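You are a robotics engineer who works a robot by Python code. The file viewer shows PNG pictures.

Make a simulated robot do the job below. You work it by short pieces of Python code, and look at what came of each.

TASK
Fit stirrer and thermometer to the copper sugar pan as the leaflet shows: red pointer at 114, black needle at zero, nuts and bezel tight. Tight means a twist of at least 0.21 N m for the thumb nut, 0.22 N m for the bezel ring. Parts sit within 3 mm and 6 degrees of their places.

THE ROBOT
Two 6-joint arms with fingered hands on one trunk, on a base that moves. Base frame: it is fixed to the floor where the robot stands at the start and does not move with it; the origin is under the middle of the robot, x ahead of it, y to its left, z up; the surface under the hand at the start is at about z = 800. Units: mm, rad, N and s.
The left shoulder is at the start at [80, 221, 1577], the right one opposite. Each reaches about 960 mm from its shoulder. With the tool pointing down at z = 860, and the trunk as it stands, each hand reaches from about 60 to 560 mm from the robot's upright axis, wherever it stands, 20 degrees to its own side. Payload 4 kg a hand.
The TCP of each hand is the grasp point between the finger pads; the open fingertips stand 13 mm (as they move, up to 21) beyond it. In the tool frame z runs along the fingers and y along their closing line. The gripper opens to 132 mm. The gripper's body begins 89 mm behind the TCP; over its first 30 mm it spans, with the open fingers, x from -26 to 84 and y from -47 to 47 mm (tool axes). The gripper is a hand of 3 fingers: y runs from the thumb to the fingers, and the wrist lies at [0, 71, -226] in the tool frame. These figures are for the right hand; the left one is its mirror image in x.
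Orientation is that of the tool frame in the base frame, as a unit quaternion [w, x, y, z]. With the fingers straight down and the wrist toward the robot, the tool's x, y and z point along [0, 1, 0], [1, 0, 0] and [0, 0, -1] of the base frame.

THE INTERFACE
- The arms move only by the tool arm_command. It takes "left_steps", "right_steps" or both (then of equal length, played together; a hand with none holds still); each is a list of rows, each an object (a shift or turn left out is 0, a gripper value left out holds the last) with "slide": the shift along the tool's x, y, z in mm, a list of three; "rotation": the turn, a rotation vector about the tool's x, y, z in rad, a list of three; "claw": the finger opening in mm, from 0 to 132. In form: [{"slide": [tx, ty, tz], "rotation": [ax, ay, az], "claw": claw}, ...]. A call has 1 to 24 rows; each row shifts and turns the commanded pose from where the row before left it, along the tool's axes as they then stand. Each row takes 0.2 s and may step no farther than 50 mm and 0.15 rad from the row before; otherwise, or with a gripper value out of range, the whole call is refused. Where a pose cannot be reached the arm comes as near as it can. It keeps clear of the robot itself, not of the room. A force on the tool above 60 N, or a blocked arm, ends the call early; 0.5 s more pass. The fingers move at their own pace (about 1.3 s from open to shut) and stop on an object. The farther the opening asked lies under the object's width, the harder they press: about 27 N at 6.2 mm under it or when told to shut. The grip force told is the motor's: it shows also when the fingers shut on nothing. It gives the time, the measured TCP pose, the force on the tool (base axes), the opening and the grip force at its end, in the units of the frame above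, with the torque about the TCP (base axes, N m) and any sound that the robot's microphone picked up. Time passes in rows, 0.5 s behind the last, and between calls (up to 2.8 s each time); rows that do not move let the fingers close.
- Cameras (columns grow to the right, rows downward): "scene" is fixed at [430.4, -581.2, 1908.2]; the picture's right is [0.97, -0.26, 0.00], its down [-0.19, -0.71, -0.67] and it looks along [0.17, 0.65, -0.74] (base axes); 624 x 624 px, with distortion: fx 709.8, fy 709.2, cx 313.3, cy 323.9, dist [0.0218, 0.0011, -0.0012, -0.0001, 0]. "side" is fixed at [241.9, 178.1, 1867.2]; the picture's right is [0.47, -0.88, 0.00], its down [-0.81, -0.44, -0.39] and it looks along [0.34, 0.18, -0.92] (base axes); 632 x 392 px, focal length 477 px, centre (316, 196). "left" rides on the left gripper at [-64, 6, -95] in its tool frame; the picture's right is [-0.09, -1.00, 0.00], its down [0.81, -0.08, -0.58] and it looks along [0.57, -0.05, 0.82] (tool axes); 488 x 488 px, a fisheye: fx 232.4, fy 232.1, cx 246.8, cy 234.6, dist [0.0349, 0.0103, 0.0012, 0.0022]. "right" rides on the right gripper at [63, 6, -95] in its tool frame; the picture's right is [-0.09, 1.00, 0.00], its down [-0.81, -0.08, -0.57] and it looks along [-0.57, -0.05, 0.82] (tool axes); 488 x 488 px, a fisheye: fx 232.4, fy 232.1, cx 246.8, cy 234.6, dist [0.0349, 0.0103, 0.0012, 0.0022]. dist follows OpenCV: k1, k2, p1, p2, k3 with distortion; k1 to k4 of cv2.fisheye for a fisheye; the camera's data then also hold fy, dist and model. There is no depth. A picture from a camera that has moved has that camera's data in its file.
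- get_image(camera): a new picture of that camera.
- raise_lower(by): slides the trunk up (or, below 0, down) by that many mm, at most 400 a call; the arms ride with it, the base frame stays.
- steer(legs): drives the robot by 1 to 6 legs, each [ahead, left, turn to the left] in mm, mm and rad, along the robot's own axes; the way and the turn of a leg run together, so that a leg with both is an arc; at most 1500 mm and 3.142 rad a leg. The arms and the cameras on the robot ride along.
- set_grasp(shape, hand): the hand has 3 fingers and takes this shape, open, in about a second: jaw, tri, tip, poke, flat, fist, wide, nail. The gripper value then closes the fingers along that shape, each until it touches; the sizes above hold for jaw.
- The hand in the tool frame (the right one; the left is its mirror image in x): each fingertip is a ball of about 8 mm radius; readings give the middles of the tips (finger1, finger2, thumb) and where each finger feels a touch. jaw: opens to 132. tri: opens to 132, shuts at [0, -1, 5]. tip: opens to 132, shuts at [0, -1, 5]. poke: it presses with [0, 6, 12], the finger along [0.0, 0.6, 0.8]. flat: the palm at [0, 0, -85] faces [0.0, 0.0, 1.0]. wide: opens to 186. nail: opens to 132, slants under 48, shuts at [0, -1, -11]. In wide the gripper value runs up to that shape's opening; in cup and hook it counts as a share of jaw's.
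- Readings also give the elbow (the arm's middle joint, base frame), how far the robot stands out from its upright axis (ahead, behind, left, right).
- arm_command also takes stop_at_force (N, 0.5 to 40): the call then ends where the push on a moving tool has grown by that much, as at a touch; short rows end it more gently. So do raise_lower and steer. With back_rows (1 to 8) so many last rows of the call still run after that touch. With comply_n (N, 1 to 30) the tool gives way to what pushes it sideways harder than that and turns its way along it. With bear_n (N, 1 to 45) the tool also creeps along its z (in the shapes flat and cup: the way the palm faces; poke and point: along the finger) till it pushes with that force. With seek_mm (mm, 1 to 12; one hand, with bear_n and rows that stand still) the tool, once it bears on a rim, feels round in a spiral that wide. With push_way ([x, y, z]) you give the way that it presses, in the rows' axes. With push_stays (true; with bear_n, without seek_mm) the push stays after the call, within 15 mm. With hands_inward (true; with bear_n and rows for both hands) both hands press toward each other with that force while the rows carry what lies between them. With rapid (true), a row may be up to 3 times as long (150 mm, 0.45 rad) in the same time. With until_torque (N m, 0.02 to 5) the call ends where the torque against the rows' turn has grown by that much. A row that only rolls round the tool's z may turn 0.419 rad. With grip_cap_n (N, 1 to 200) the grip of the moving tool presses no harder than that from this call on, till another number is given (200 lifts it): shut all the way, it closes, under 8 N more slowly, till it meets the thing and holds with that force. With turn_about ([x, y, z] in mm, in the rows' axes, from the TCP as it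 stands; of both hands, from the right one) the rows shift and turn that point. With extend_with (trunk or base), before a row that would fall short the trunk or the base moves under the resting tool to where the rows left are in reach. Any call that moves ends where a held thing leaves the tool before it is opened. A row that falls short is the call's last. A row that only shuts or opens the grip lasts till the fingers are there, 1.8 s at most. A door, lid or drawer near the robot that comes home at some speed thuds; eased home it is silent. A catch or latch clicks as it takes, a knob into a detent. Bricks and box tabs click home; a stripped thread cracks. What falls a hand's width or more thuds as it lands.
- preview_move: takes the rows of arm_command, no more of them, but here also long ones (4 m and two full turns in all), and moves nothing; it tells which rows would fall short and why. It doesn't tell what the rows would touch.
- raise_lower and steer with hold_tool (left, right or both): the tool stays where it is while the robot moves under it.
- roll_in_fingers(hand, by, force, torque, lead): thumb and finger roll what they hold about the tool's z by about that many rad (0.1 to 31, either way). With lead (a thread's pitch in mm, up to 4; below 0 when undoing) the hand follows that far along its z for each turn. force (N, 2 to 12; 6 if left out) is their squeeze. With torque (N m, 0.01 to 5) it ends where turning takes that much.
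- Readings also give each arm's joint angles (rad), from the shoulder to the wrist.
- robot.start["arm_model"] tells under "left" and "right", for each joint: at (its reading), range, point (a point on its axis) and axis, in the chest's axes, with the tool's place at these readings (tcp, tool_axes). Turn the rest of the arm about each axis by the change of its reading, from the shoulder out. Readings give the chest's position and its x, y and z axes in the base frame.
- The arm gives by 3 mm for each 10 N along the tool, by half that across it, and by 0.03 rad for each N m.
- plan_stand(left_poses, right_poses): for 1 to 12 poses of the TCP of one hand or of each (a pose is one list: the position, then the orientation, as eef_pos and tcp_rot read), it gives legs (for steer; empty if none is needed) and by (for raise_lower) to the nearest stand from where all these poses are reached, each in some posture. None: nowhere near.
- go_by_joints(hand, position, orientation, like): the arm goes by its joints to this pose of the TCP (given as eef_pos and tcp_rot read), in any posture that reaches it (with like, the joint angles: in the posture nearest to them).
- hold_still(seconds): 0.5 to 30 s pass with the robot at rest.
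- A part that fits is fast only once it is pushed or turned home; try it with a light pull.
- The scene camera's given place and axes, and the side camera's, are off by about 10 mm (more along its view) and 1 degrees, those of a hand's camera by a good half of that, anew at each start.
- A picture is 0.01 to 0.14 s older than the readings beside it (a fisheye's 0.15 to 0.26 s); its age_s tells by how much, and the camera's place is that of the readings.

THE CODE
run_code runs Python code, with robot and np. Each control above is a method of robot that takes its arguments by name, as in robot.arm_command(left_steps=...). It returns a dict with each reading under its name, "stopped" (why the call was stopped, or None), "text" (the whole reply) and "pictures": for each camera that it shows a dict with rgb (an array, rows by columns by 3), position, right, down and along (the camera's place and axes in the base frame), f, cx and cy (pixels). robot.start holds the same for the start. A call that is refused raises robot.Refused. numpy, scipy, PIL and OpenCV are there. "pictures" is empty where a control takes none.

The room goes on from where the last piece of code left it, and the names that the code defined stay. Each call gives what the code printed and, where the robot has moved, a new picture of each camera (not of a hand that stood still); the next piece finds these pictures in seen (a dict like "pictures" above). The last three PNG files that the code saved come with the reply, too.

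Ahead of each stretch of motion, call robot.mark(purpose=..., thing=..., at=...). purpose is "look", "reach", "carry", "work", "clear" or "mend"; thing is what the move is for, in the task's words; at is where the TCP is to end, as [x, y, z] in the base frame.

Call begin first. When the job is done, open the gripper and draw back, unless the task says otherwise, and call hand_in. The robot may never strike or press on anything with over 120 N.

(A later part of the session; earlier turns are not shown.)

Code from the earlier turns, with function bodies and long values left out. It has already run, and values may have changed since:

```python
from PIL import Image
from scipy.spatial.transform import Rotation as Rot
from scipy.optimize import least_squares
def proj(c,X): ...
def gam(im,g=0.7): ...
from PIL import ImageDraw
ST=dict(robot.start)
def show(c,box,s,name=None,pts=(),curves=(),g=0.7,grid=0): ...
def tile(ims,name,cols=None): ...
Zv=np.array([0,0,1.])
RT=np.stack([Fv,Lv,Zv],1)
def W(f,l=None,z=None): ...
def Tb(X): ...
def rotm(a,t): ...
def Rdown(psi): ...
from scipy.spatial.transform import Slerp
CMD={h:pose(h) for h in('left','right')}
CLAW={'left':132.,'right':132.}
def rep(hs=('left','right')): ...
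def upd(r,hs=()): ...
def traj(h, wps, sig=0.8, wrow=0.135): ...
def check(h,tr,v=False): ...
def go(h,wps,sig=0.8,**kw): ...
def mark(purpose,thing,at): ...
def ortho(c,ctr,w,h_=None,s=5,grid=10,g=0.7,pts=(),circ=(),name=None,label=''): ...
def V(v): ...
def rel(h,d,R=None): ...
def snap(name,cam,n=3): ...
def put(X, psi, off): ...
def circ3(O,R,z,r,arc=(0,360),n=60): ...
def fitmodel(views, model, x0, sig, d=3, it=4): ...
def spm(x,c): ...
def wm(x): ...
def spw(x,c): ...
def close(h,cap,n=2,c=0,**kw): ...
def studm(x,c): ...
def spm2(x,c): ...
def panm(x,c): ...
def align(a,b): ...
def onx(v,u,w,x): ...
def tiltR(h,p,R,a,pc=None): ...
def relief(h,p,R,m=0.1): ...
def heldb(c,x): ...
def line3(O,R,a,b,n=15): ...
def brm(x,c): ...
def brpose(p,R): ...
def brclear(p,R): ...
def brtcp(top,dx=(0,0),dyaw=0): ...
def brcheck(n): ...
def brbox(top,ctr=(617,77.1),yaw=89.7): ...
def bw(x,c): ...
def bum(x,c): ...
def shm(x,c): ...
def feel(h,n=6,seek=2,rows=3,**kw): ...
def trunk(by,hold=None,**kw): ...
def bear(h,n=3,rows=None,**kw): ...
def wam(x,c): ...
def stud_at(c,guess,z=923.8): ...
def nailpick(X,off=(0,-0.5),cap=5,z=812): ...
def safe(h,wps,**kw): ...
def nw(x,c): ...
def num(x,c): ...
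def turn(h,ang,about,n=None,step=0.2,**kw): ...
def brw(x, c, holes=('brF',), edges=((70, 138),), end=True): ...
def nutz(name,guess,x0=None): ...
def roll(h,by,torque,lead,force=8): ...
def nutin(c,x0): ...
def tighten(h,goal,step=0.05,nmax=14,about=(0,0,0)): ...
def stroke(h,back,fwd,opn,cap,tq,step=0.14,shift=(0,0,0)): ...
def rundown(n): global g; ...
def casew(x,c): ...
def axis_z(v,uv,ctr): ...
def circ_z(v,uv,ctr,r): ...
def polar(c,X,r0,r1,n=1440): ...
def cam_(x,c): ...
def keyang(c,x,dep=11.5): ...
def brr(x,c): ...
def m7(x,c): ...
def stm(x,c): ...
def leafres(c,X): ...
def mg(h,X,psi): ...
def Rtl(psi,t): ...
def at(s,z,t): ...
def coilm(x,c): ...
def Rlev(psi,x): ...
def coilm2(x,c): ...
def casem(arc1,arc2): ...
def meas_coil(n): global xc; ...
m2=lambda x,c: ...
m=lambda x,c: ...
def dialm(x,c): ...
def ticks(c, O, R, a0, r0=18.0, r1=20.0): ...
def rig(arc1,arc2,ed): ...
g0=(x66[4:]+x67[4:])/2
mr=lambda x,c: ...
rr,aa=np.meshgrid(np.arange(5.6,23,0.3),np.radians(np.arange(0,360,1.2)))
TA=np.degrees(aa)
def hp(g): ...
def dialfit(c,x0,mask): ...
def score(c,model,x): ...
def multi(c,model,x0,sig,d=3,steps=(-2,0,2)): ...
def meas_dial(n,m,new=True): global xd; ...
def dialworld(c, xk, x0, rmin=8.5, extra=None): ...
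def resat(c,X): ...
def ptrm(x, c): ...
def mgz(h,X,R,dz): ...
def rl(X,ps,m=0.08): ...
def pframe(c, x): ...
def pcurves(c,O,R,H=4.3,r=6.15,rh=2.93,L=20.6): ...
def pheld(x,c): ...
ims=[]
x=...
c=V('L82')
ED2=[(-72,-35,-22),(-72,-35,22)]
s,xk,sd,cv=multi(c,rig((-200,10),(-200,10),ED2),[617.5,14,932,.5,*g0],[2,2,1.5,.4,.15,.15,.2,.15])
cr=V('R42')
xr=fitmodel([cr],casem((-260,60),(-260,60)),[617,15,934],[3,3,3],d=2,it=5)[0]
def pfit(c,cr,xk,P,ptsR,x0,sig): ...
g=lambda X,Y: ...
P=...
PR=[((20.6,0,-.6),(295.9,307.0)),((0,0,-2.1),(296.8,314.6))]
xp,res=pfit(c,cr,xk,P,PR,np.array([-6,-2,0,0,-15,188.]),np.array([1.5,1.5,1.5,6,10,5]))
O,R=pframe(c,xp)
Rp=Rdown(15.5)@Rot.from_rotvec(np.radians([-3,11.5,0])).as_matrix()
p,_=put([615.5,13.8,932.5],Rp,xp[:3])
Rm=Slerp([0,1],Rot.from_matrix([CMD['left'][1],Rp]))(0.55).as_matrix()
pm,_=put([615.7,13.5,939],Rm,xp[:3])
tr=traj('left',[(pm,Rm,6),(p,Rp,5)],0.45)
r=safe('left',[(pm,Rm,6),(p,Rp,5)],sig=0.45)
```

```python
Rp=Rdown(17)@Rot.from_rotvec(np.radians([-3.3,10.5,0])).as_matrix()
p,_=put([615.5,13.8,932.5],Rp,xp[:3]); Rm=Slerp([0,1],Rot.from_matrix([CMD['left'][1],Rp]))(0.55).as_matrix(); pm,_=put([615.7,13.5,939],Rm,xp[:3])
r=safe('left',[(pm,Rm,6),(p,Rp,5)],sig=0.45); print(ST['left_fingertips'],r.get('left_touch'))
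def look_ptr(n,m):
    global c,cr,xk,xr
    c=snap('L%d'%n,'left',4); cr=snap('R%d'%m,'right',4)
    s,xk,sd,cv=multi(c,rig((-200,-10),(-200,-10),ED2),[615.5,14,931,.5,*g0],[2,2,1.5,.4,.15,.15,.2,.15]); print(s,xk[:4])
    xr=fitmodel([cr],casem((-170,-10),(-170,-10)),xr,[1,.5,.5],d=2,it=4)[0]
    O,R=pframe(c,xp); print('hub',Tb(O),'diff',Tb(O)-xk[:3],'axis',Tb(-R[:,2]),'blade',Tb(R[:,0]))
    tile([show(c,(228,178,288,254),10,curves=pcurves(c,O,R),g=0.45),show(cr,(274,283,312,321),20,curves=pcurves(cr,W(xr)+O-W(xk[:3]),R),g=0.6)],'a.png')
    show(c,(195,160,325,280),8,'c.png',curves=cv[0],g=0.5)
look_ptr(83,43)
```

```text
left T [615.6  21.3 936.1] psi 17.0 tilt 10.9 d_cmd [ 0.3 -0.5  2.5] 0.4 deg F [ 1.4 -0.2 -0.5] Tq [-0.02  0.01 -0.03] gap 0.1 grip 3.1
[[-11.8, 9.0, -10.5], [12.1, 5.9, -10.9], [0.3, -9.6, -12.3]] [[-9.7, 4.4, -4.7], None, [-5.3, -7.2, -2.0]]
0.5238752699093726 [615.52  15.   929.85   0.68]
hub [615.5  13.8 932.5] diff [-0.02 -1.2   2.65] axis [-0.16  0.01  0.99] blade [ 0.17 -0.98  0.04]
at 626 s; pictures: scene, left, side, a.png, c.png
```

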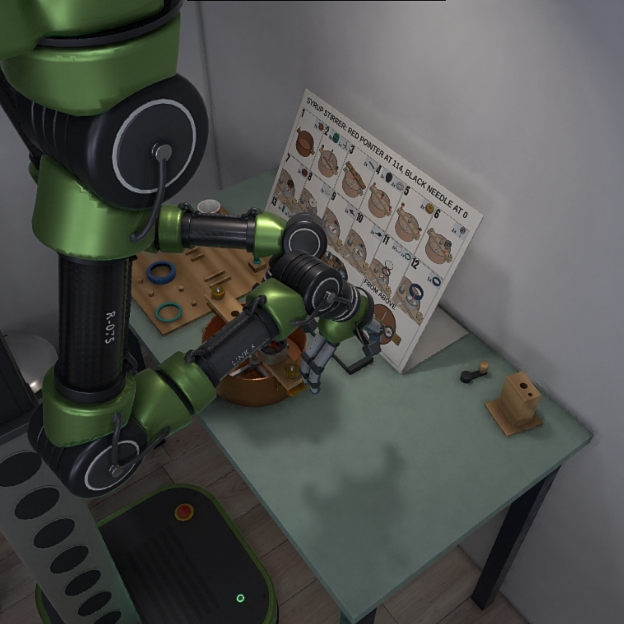

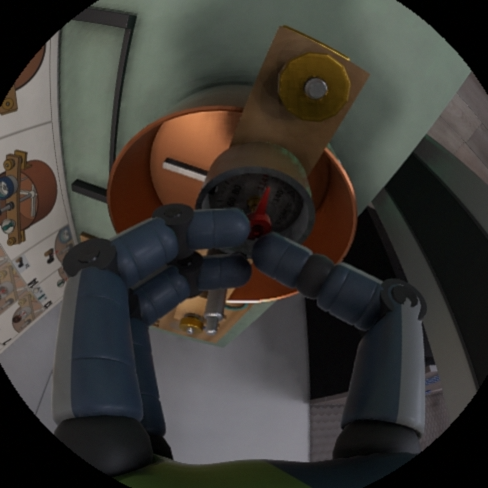

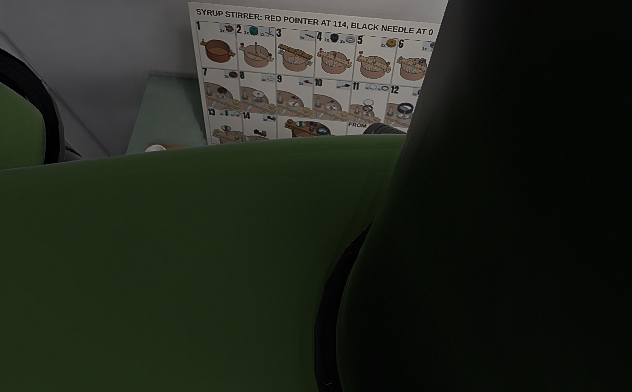

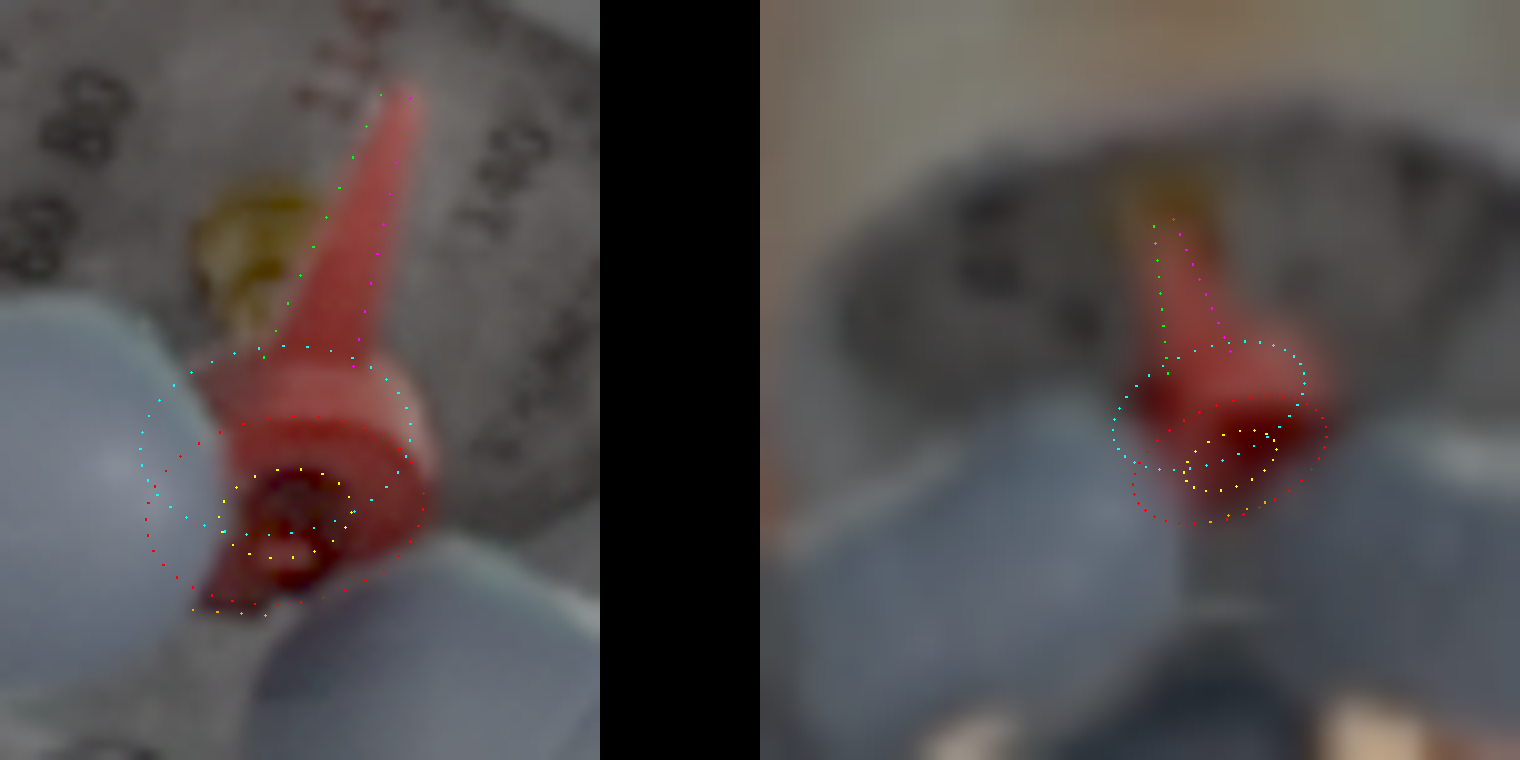

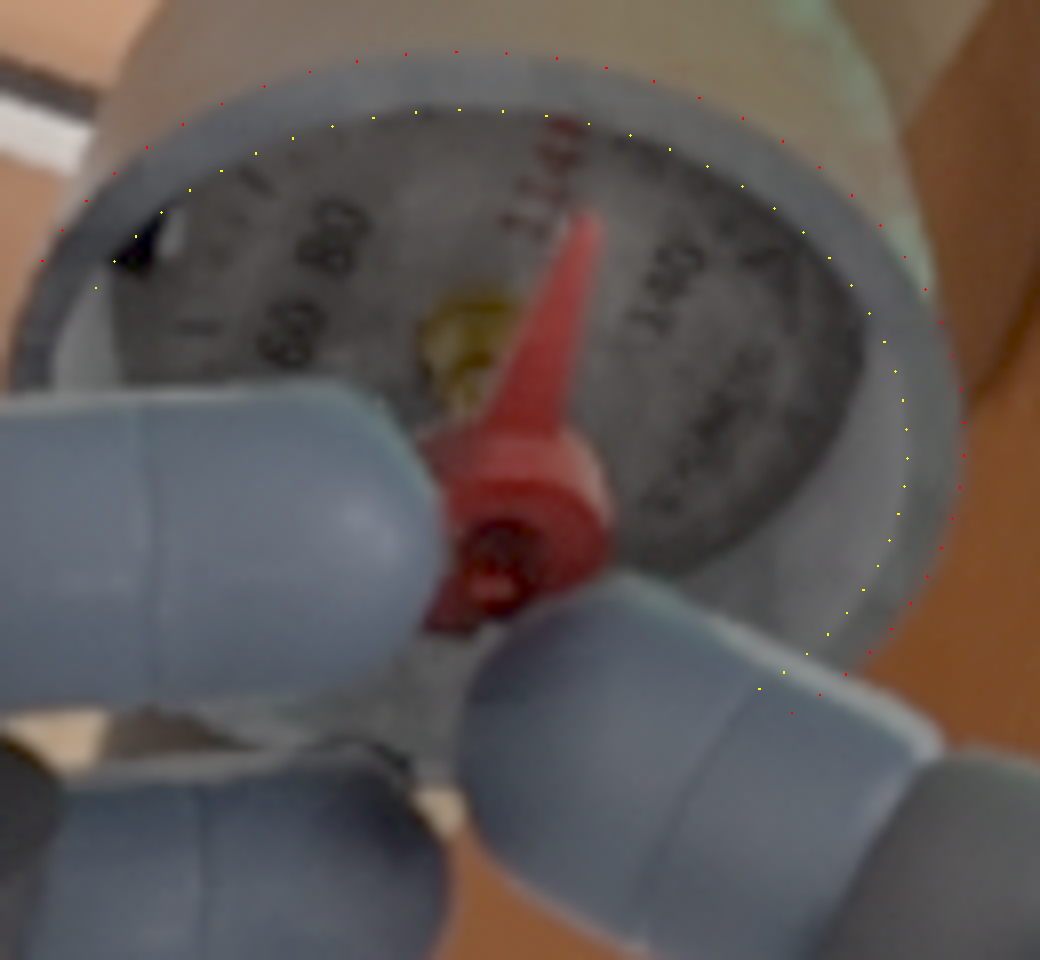

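```python
xp[:3]=(-7.5,-2.6,-0.2)
r=go('left',[(*rel('left',(0.6,0.9,-4.6)),1.6)],sig=0.35); print(ST['left_fingertips'],r.get('left_touch'))
look_ptr(84,44)
ex=np.ones_like(rr,bool)&~((TA>65)&(TA<115))&~((TA>170)&(TA<345))
xw,cost=dialworld(c,xk,[0,0,14,0,0,-0.3],extra=ex); print(xw,cost)
show(c,(228,178,288,254),12,'c.png',curves=[proj(c,circ3(W(xk[:3]),RT,-d,r,n=18)[0]) for d,r in((4.4,1.75),(9.6,2.75),(14,4))],g=0.45)
```

```text
left T [617.6  22.4 931.5] psi 17.0 tilt 10.9 d_cmd [ 1.6 -0.4  2.5] 0.4 deg F [ 0.1 -0.4 -0.8] Tq [-0.01 -0.02 -0.01] gap 0.1 grip 3.1
[[-12.6, 9.2, -10.5], [12.1, 5.9, -10.9], [0.3, -9.6, -12.3]] [[-9.3, 4.5, -4.3], None, [-4.7, -5.4, -2.3]]
0.5819680909745638 [615.84  14.87 928.9    0.32]
hub [615.63  14.92 927.64] diff [-0.21  0.05 -1.26] axis [-0.16  0.01  0.99] blade [ 0.17 -0.98  0.04]
[ 0.16  1.05 14.49 -1.42  3.45  2.16] 7.788957276956904
at 627 s; pictures: scene, left, side, a.png, c.png
```

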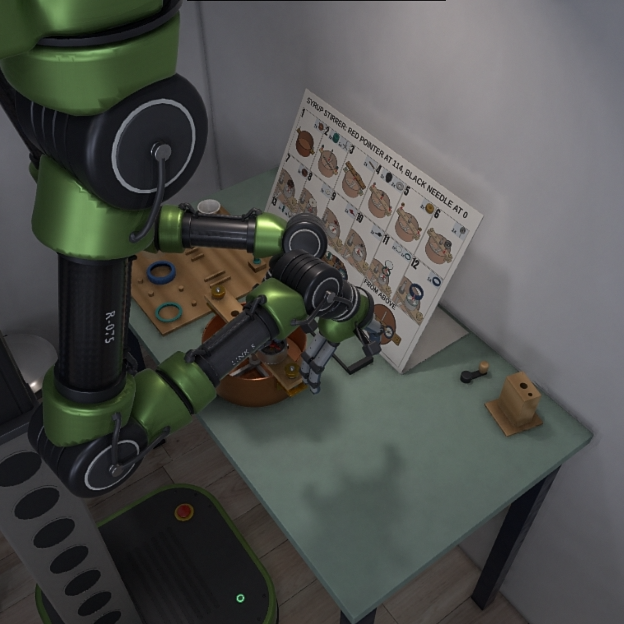

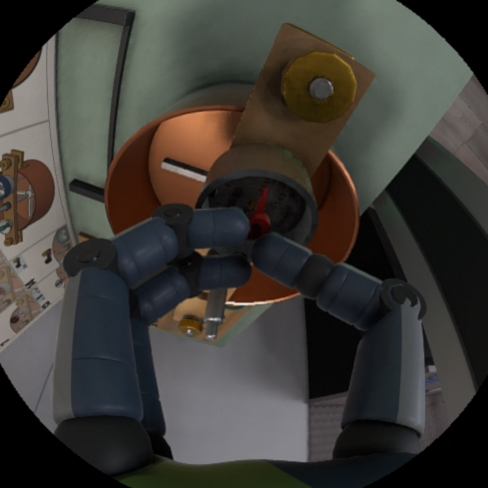

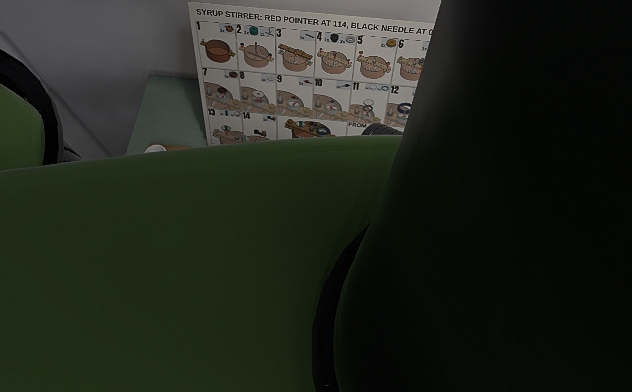

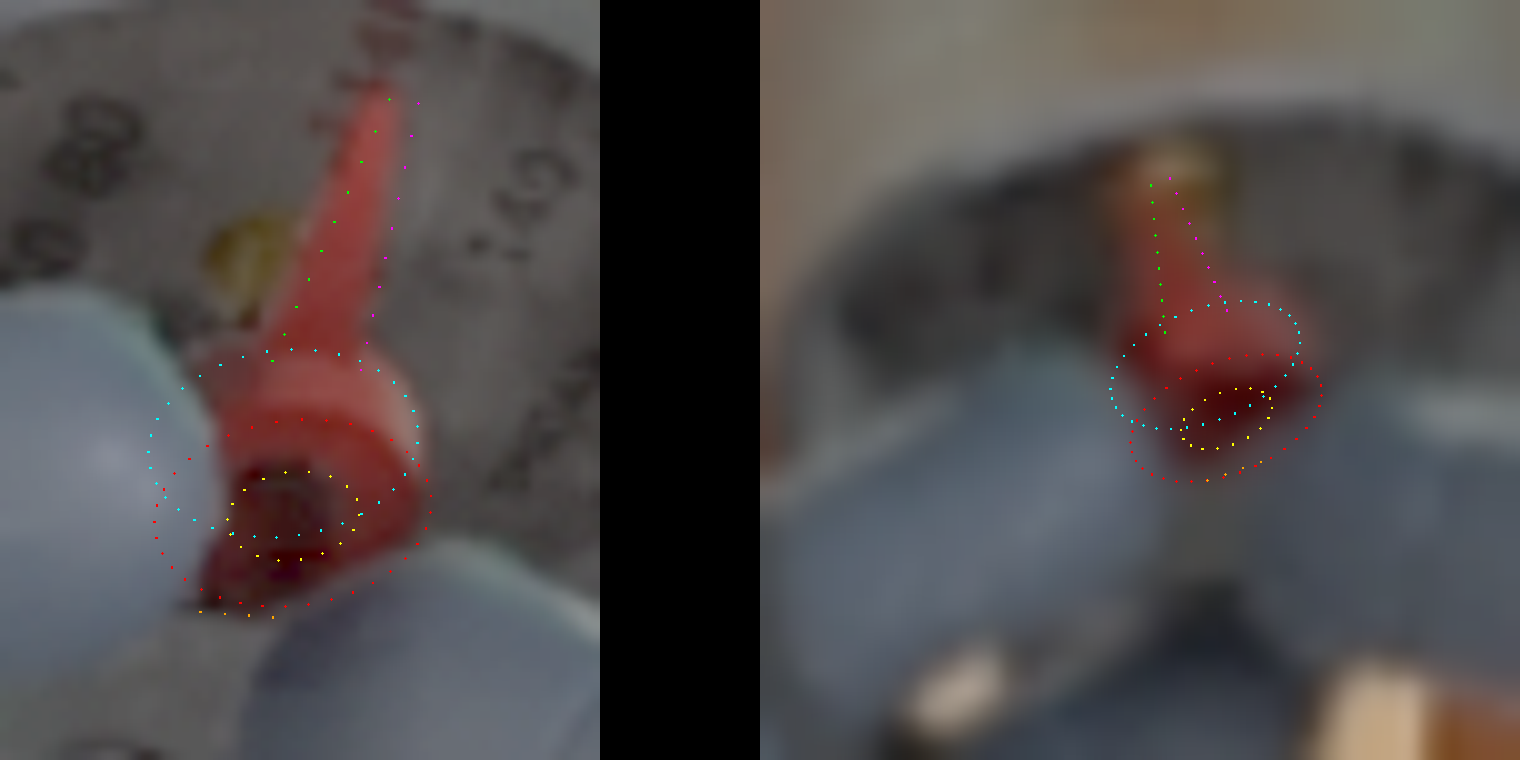

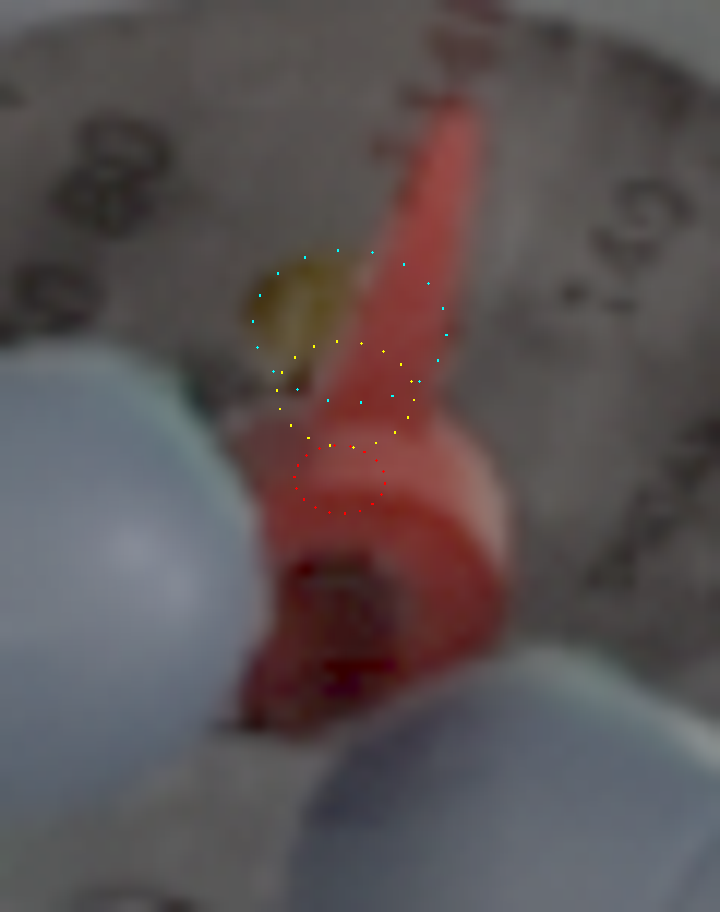

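```python
xp[:3]=(-7.9,-2.1,-0.2); xp[5]=184.5
r=go('left',[(*rel('left',(0,0.3,-6.0)),1.2)],sig=0.3,stop_at_force=2); print(ST['left_fingertips'],r.get('left_touch'))
look_ptr(85,45)
show(c,(228,178,288,254),12,'c.png',g=0.45)
```

```text
STOPPED: stopped in row 6 (left hand): the force on the tool changed by as much as was asked; the commanded pose now lies on the row's line, as far along as the tool got
left T [616.3  21.9 927.6] psi 17.0 tilt 10.9 d_cmd [0. 0. 0.] 0.0 deg F [-1.   1.  -0.3] Tq [-0.02 -0.02 -0.01] gap 0.1 grip 3.3
[[-12.6, 9.2, -10.5], [12.1, 5.9, -10.9], [0.3, -9.6, -12.3]] [[-10.2, 5.5, -4.2], None, [-4.8, -5.5, -2.0]]
0.561814026525887 [616.33  14.36 932.63   0.68]
hub [616.64  13.87 926.26] diff [ 0.31 -0.49 -6.37] axis [-0.16  0.01  0.99] blade [ 0.2  -0.98  0.05]
at 629 s; pictures: scene, left, side, a.png, c.png
```

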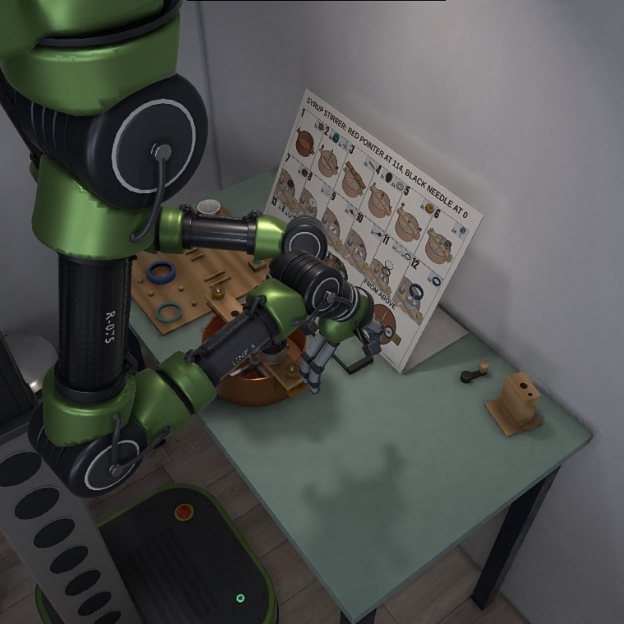

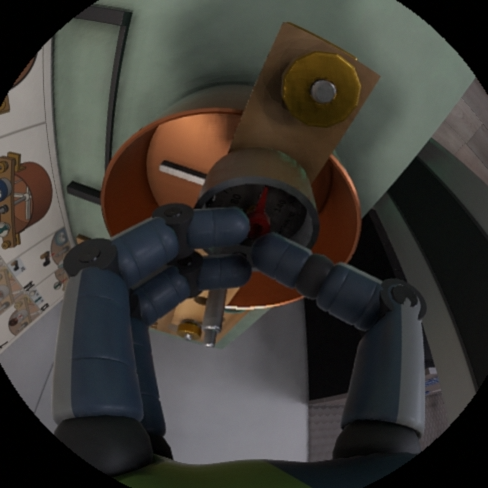

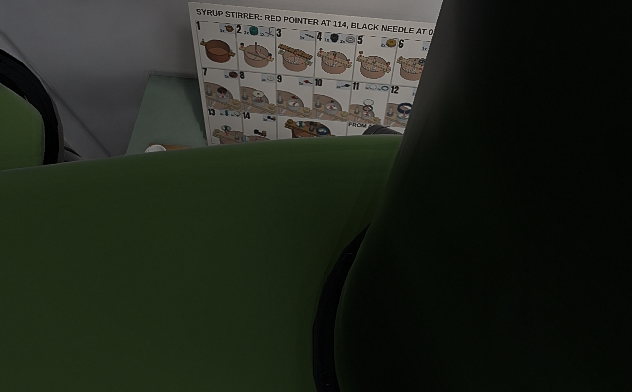

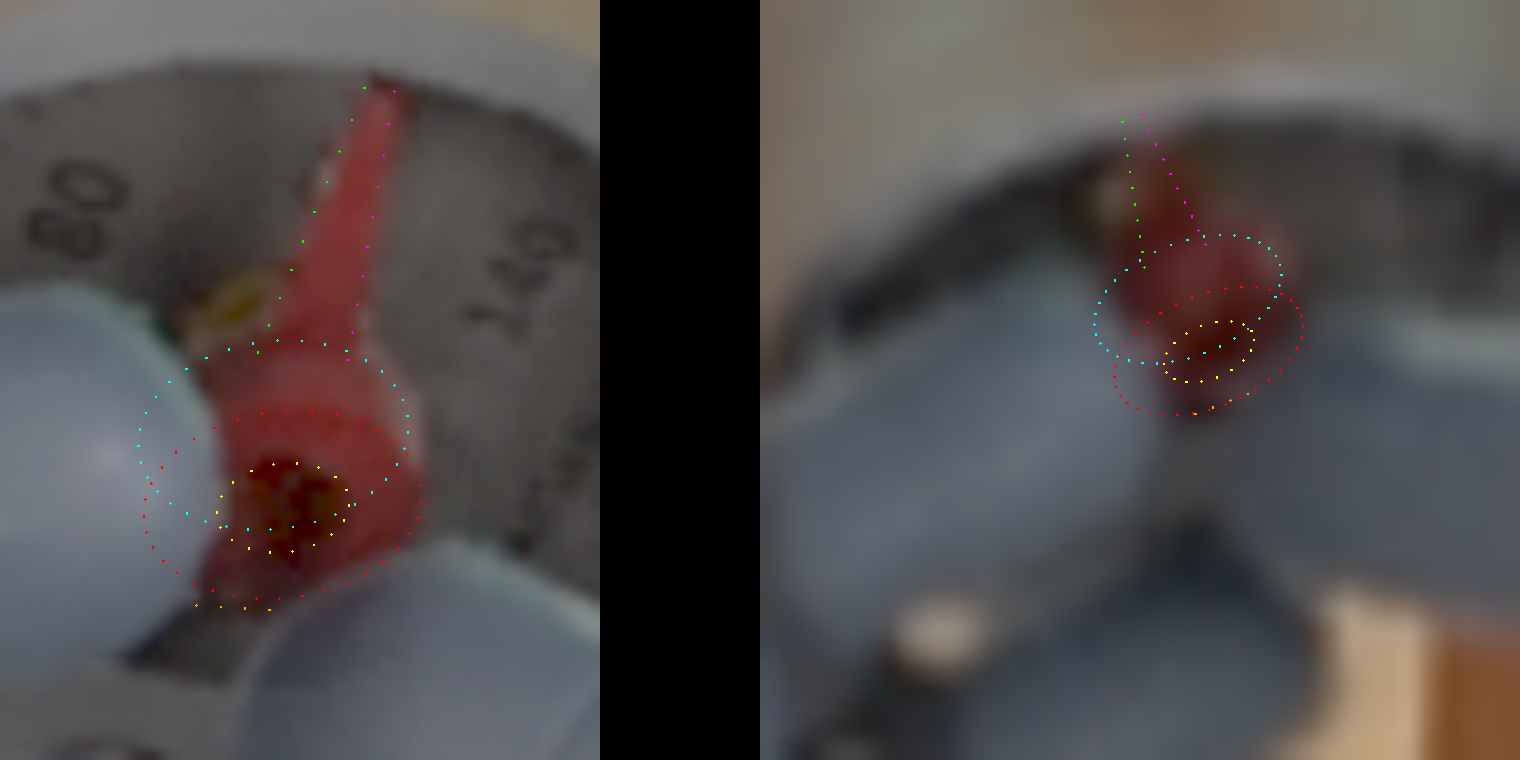

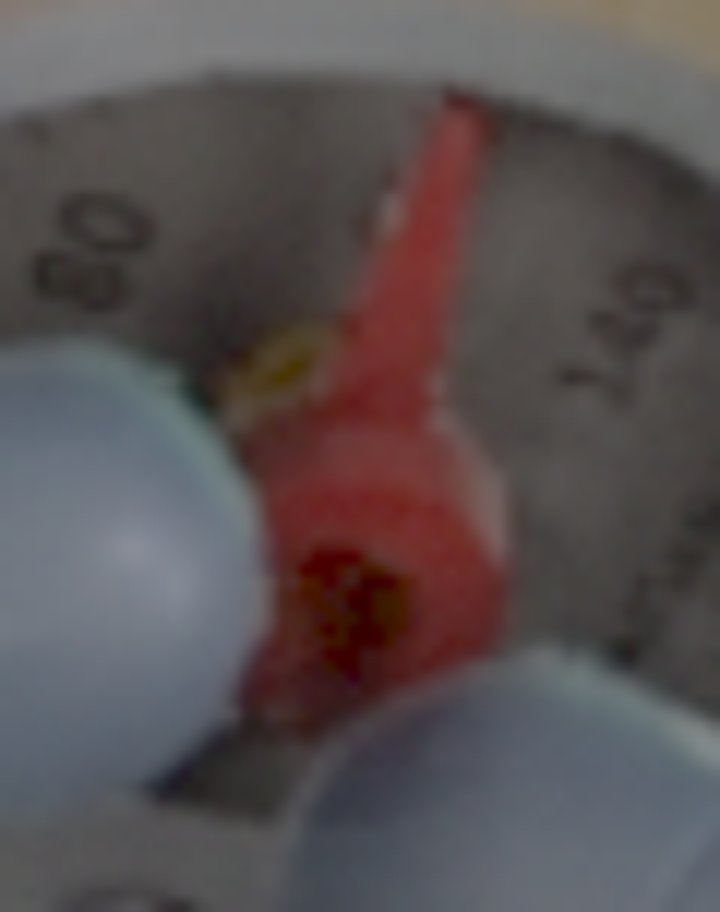

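```python
p0,R0=CMD['left']; O=p0+R0@xp[:3]; R1=rotm(Zv,np.radians(-3.2))@R0
print(mg('left',Tb(O-R1@xp[:3]),R1))
r=go('left',[(O-R1@xp[:3]+W(0,0.2,0),R1,2)],sig=0.3,minm=-0.01)
r=upd(robot.arm_command(left_steps=[{'claw':8},{},{}])); CLAW['left']=8; rep(('left',)); print([l for l in r['text'].split('\n') if 'sound' in l or 'heard' in l or 'touch' in l])
c=snap('L86','left',5); cr=snap('R46','right',5)
tile([show(c,(218,170,298,254),10,g=0.45),show(cr,(270,278,314,320),20,g=0.6)],'a.png')
```

```text
(np.float64(0.015488678110057608), array([-0.67,  0.11,  1.38,  0.44, -1.99,  1.07]))
left T [616.6  22.4 927.7] psi 14.0 tilt 10.6 d_cmd [-0.2  0.2  0.1] 0.3 deg F [-0.1 -0.3 -0.1] Tq [-0.02 -0.02  0.02] gap 0.1 grip 3.2
left T [616.7  22.3 928. ] psi 13.9 tilt 10.6 d_cmd [-0.1  0.2  0.4] 0.3 deg F [-0.9 -0.7 -0.2] Tq [ 0.04 -0.06 -0.02] gap 7.0 grip 0.1
['left_touch: [[-14.4, 23.1, -5.6], -, -]']
at 631 s; pictures: scene, left, side, a.png
```

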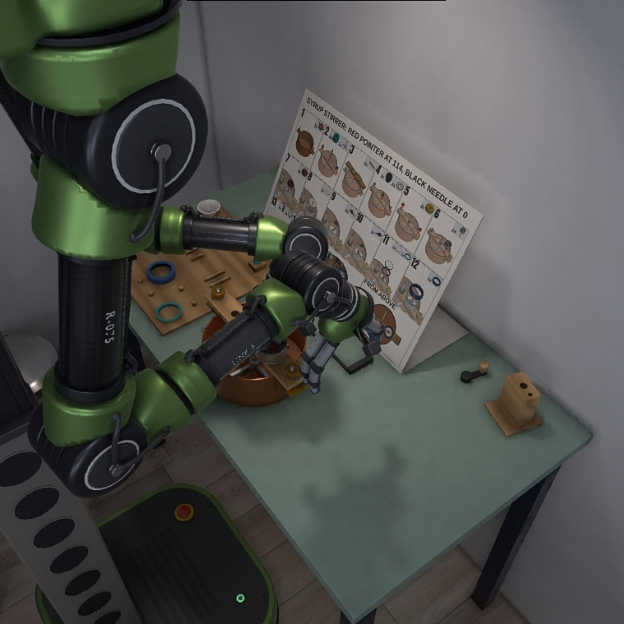

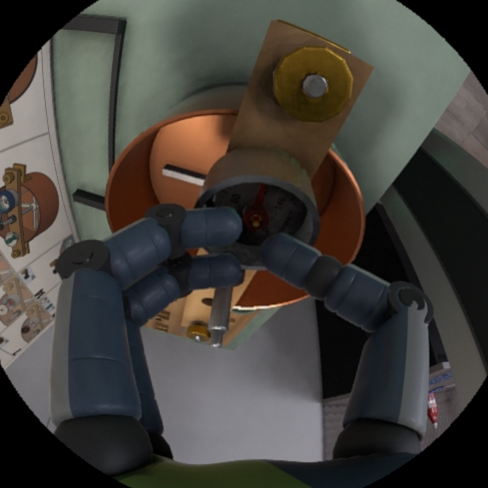

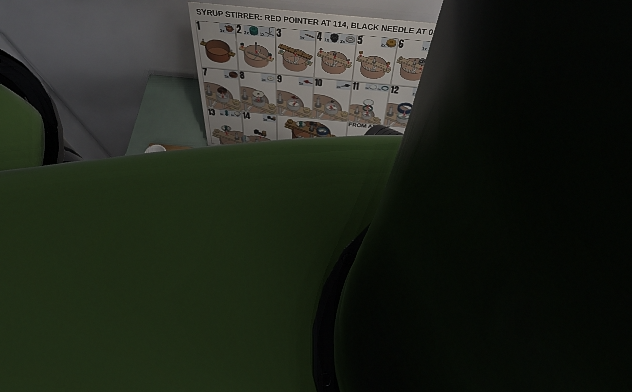

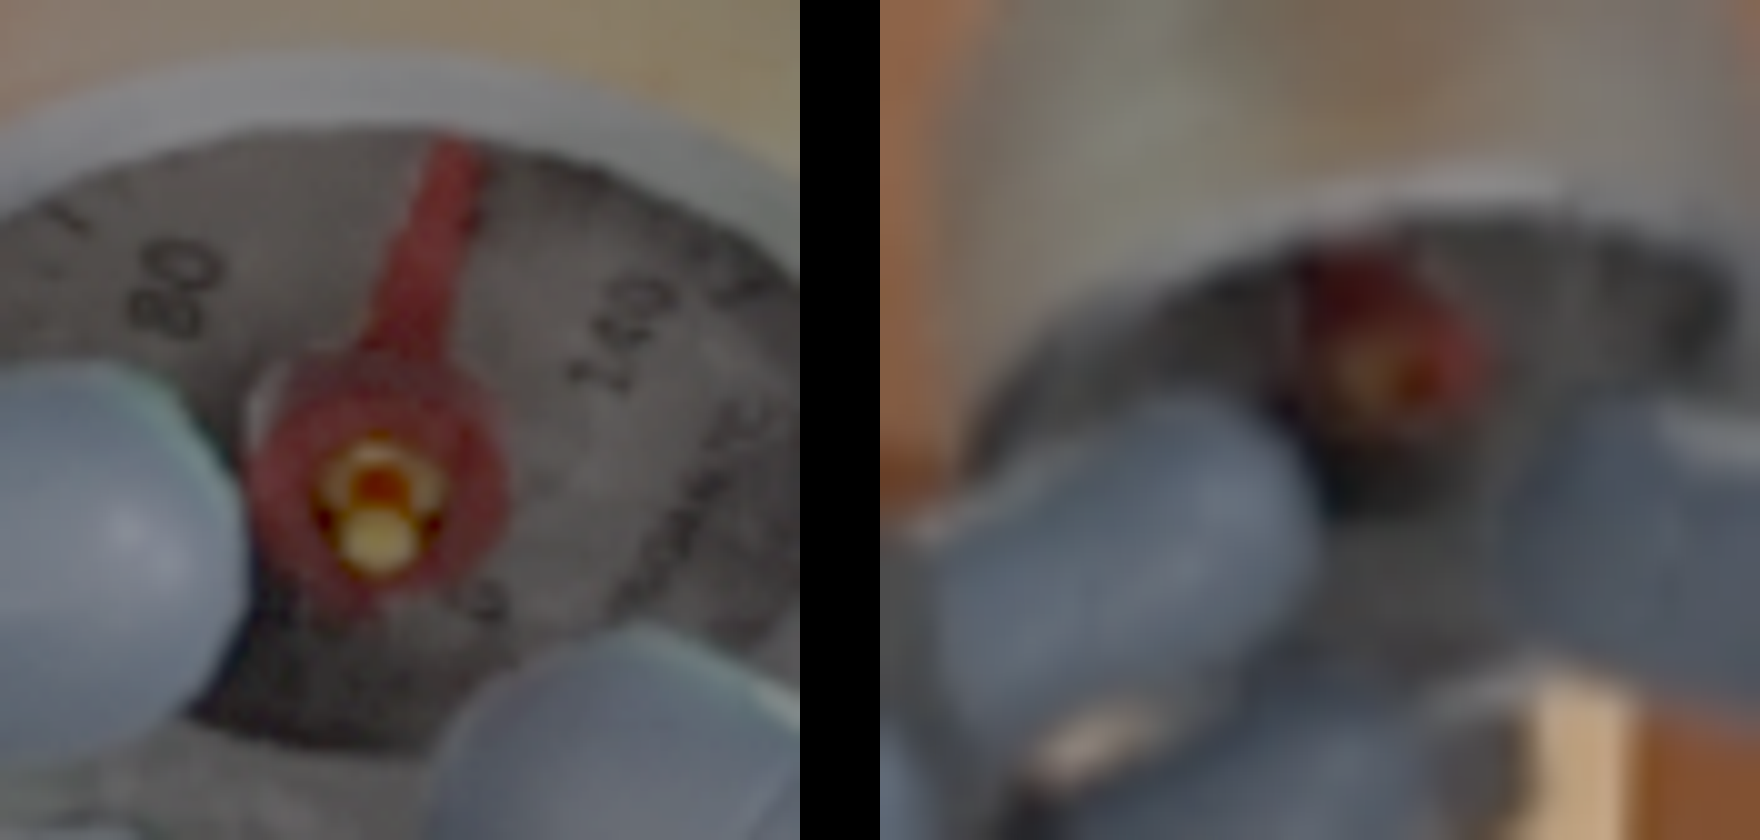

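```python
def sil(c,O,R,z0,z1,r,n=48,skip=()):
    # visible circle edges of a short cylinder (axis R[:,2] up), z0 bottom, z1 top
    v=(c['position']-O)@R; a=np.degrees(np.arctan2(v[1],v[0]))
    def arc(z,lo,hi):
        t=np.arange(lo,hi,360/n); keep=np.ones(len(t),bool)
        for s,w in skip:
            if z==z0: keep&=abs((t-s+180)%360-180)>w
        t=np.radians(t[keep]); return O+np.stack([r*np.cos(t),r*np.sin(t),np.full(len(t),z)],1)@R.T,np.stack([-np.sin(t),np.cos(t),0*t],1)@R.T
    return [arc(z1,a+100,a+260),arc(z0,a-80,a+80)]
def nframe(x): return W(x[:3]),RT@rotm(Zv,np.radians(x[3]))@rotm(np.array([0,-1.,0]),np.radians(x[4]))@rotm(np.array([1.,0,0]),np.radians(x[5]))
def needle(c,O,R,H,r,rh=1.9,L=20.6):
    return sil(c,O,R,0,H,r,skip=((0,24),(180,24)))+[line3(O,R,(8.5,1.7,.6),(L-1.5,.7,.6),8),line3(O,R,(8.5,-1.7,.6),(L-1.5,-.7,.6),8),line3(O,R,(L,-.3,.6),(L,.3,.6),2),line3(O,R,(-10.3,-1.2,.6),(-10.3,1.2,.6),3)]
def railB(c,x):
    # x: centre f,l, top z, yaw, half length, half width
    B=RT@rotm(Zv,np.radians(x[3])); O=W(x[:3]); a,w=x[4],x[5]; out=[]
    for s in(w,-w): out.append(line3(O,B,(-a+1,s,0),(1,s,0),8))
    out.append(line3(O,B,(-a,-w+.7,0),(-a,w-.7,0),4)); out.append(line3(O,B,(a,-w+.7,0),(a,w-.7,0),4)); return out
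ims=[]
for v in('L3','L4','L14','L15','L46','L47'):
    c=V(v); ims.append(ortho(c,(685,436,817.3),64,s=9,label=v,g=0.5,grid=5))
tile(ims,'a.png',3)
```

```text
at 631 s; pictures: a.png
```

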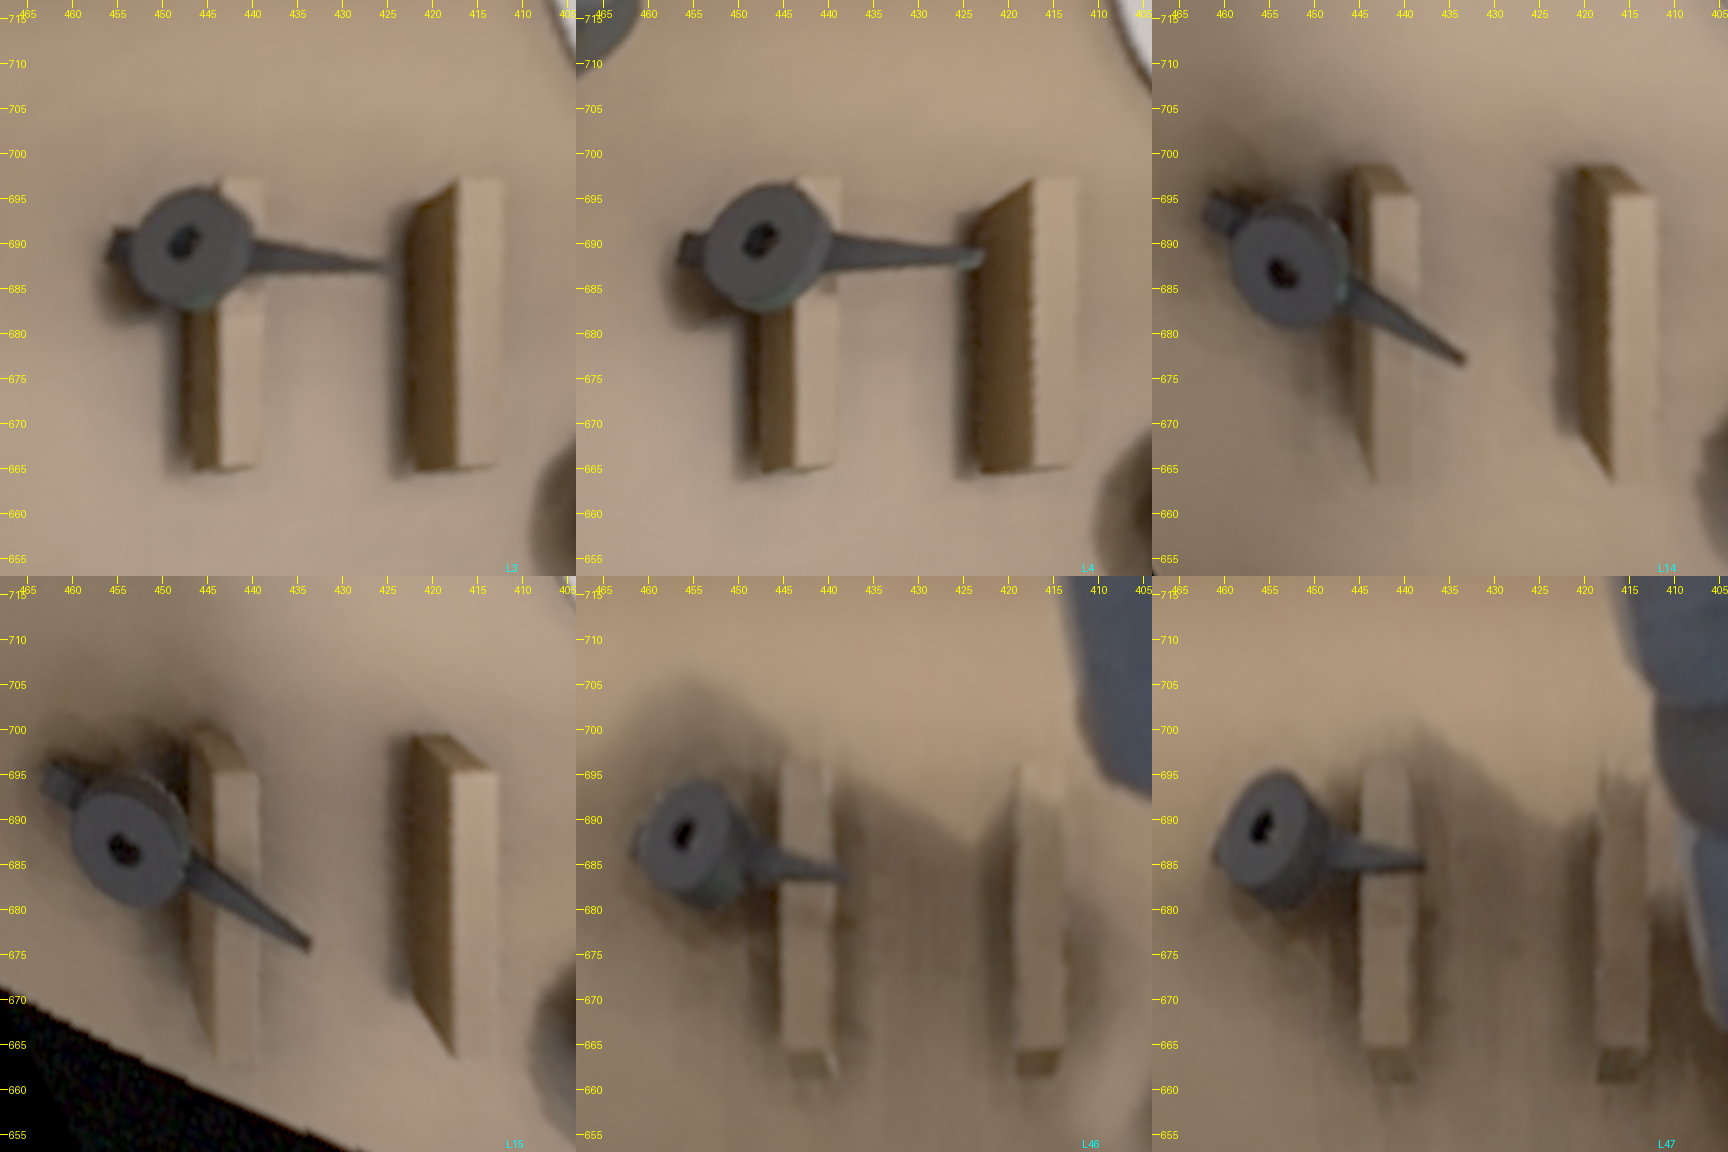

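```python
mark('clear','red pointer',W(630,25,968))
R0=CMD['left'][1]
wps=[(CMD['left'][0]+W(0,0,9),Rdown(20)@rotm(np.array([0,1.,0]),np.radians(6)),4),(*rl((630,25,968),38,0.06),14,24)]
print(check('left',traj('left',wps,0.5))); safe('left',wps,sig=0.5)
c=snap('L87','left',5)
s,xk,sd,cv=multi(c,rig((-200,30),(-200,30),ED2),[616,14,932,.5,*g0],[2,2,1.5,.4,.15,.15,.2,.15]); print(s,xk[:4])
ex=~((TA>68)&(TA<100))&~((TA>200)&(TA<300)); xw,cost=dialworld(c,xk,[0,0,14,0,0,-0.3],extra=ex); print(xw,cost)
ctr=xk[:3]+np.array([xw[0],xw[1],-xw[2]]); im=ortho(c,ctr+[0,0,1.0],60,s=15,g=0.55); d=ImageDraw.Draw(im)
for da in(-6,6):
    t=np.radians(-xw[5]-83.8+da); d.line([450-150*np.sin(t),450-150*np.cos(t),450-370*np.sin(t),450-370*np.cos(t)],fill='yellow')
im.save('a.png')
```

```text
0.016699224739815
left T [630.5  25.9 967.4] psi 37.7 tilt 0.2 d_cmd [ 0.5  0.9 -0.6] 0.3 deg F [0.  0.3 0.4] Tq [ 0.02 -0.03  0.  ] gap 23.8 grip 0.1
0.550348104401956 [619.34  13.53 936.89   2.66]
[-0.4   0.71 15.44 -1.53  0.73 -2.66] 13.99843346335839
at 633 s; pictures: scene, left, side, a.png
```

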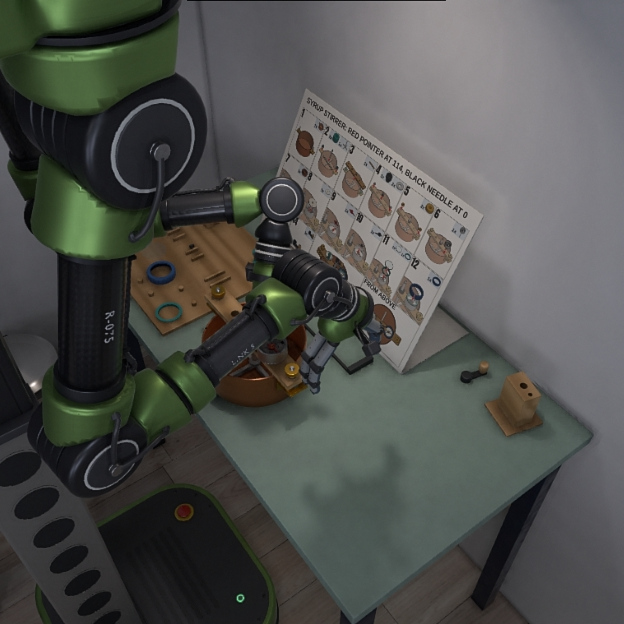

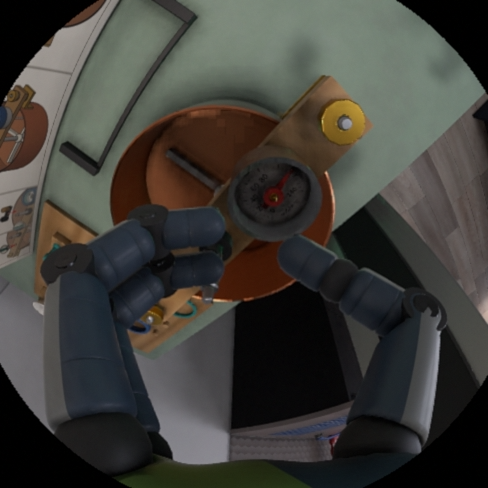

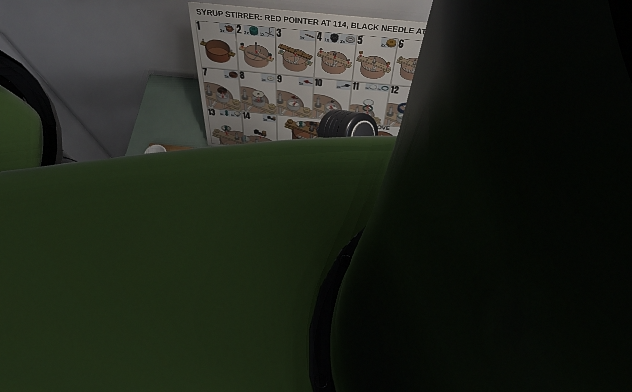

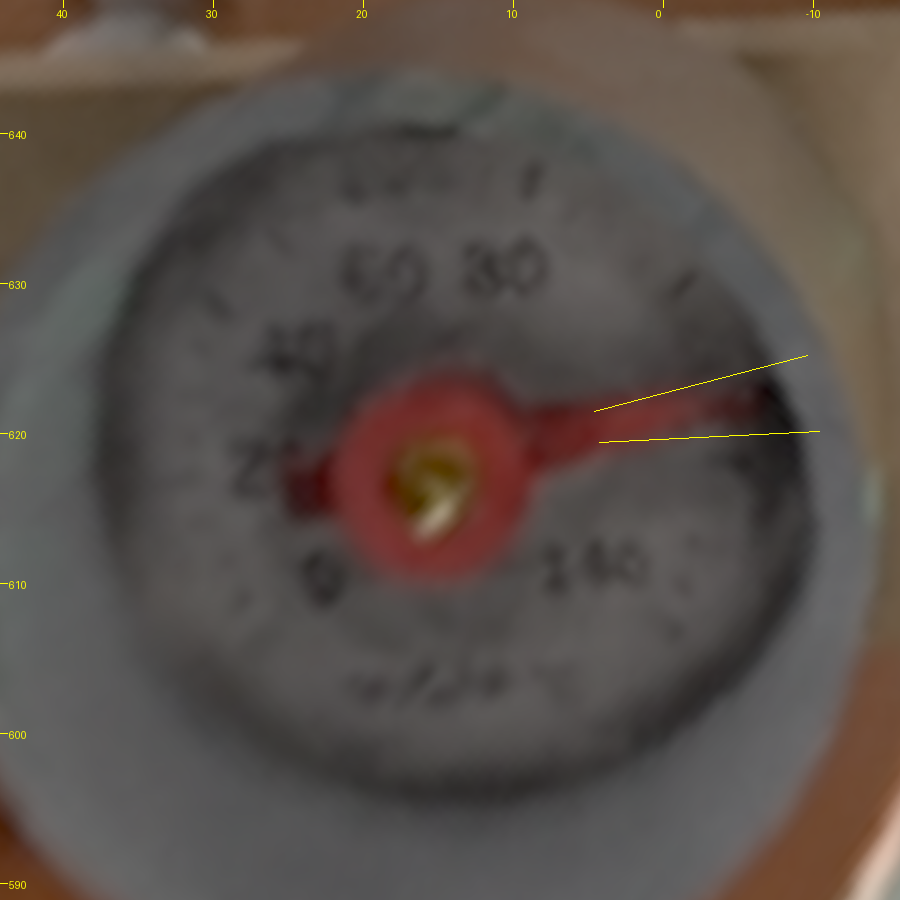

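```python
cr=snap('R47','right',4); a=V('R42'); b=V('R47')
A=a['f32'][200:345,215:365]; B=b['f32'][200:345,215:365]
tile([Image.fromarray(gam(x,0.7)).resize((600,580),Image.BICUBIC) for x in(A,B,np.clip(128+2*(B-A),0,255))],'a.png')
c=V('L87'); c2=snap('L88','left',5)
for cc in(c,c2):
    s,xk,sd,cv=multi(cc,rig((-200,30),(-200,30),ED2),[617,14,934,.5,*g0],[2,2,2.5,1.5,.15,.15,.2,.15]); print(s,xk[:4])
show(c2,(200,60,400,260),5,'b.png',curves=cv[0],g=0.6)
```

```text
0.5678046534395235 [619.31  13.52 936.99   2.95]
0.5570612063223199 [619.35  13.53 936.99   2.91]
at 633 s; pictures: a.png, b.png
```

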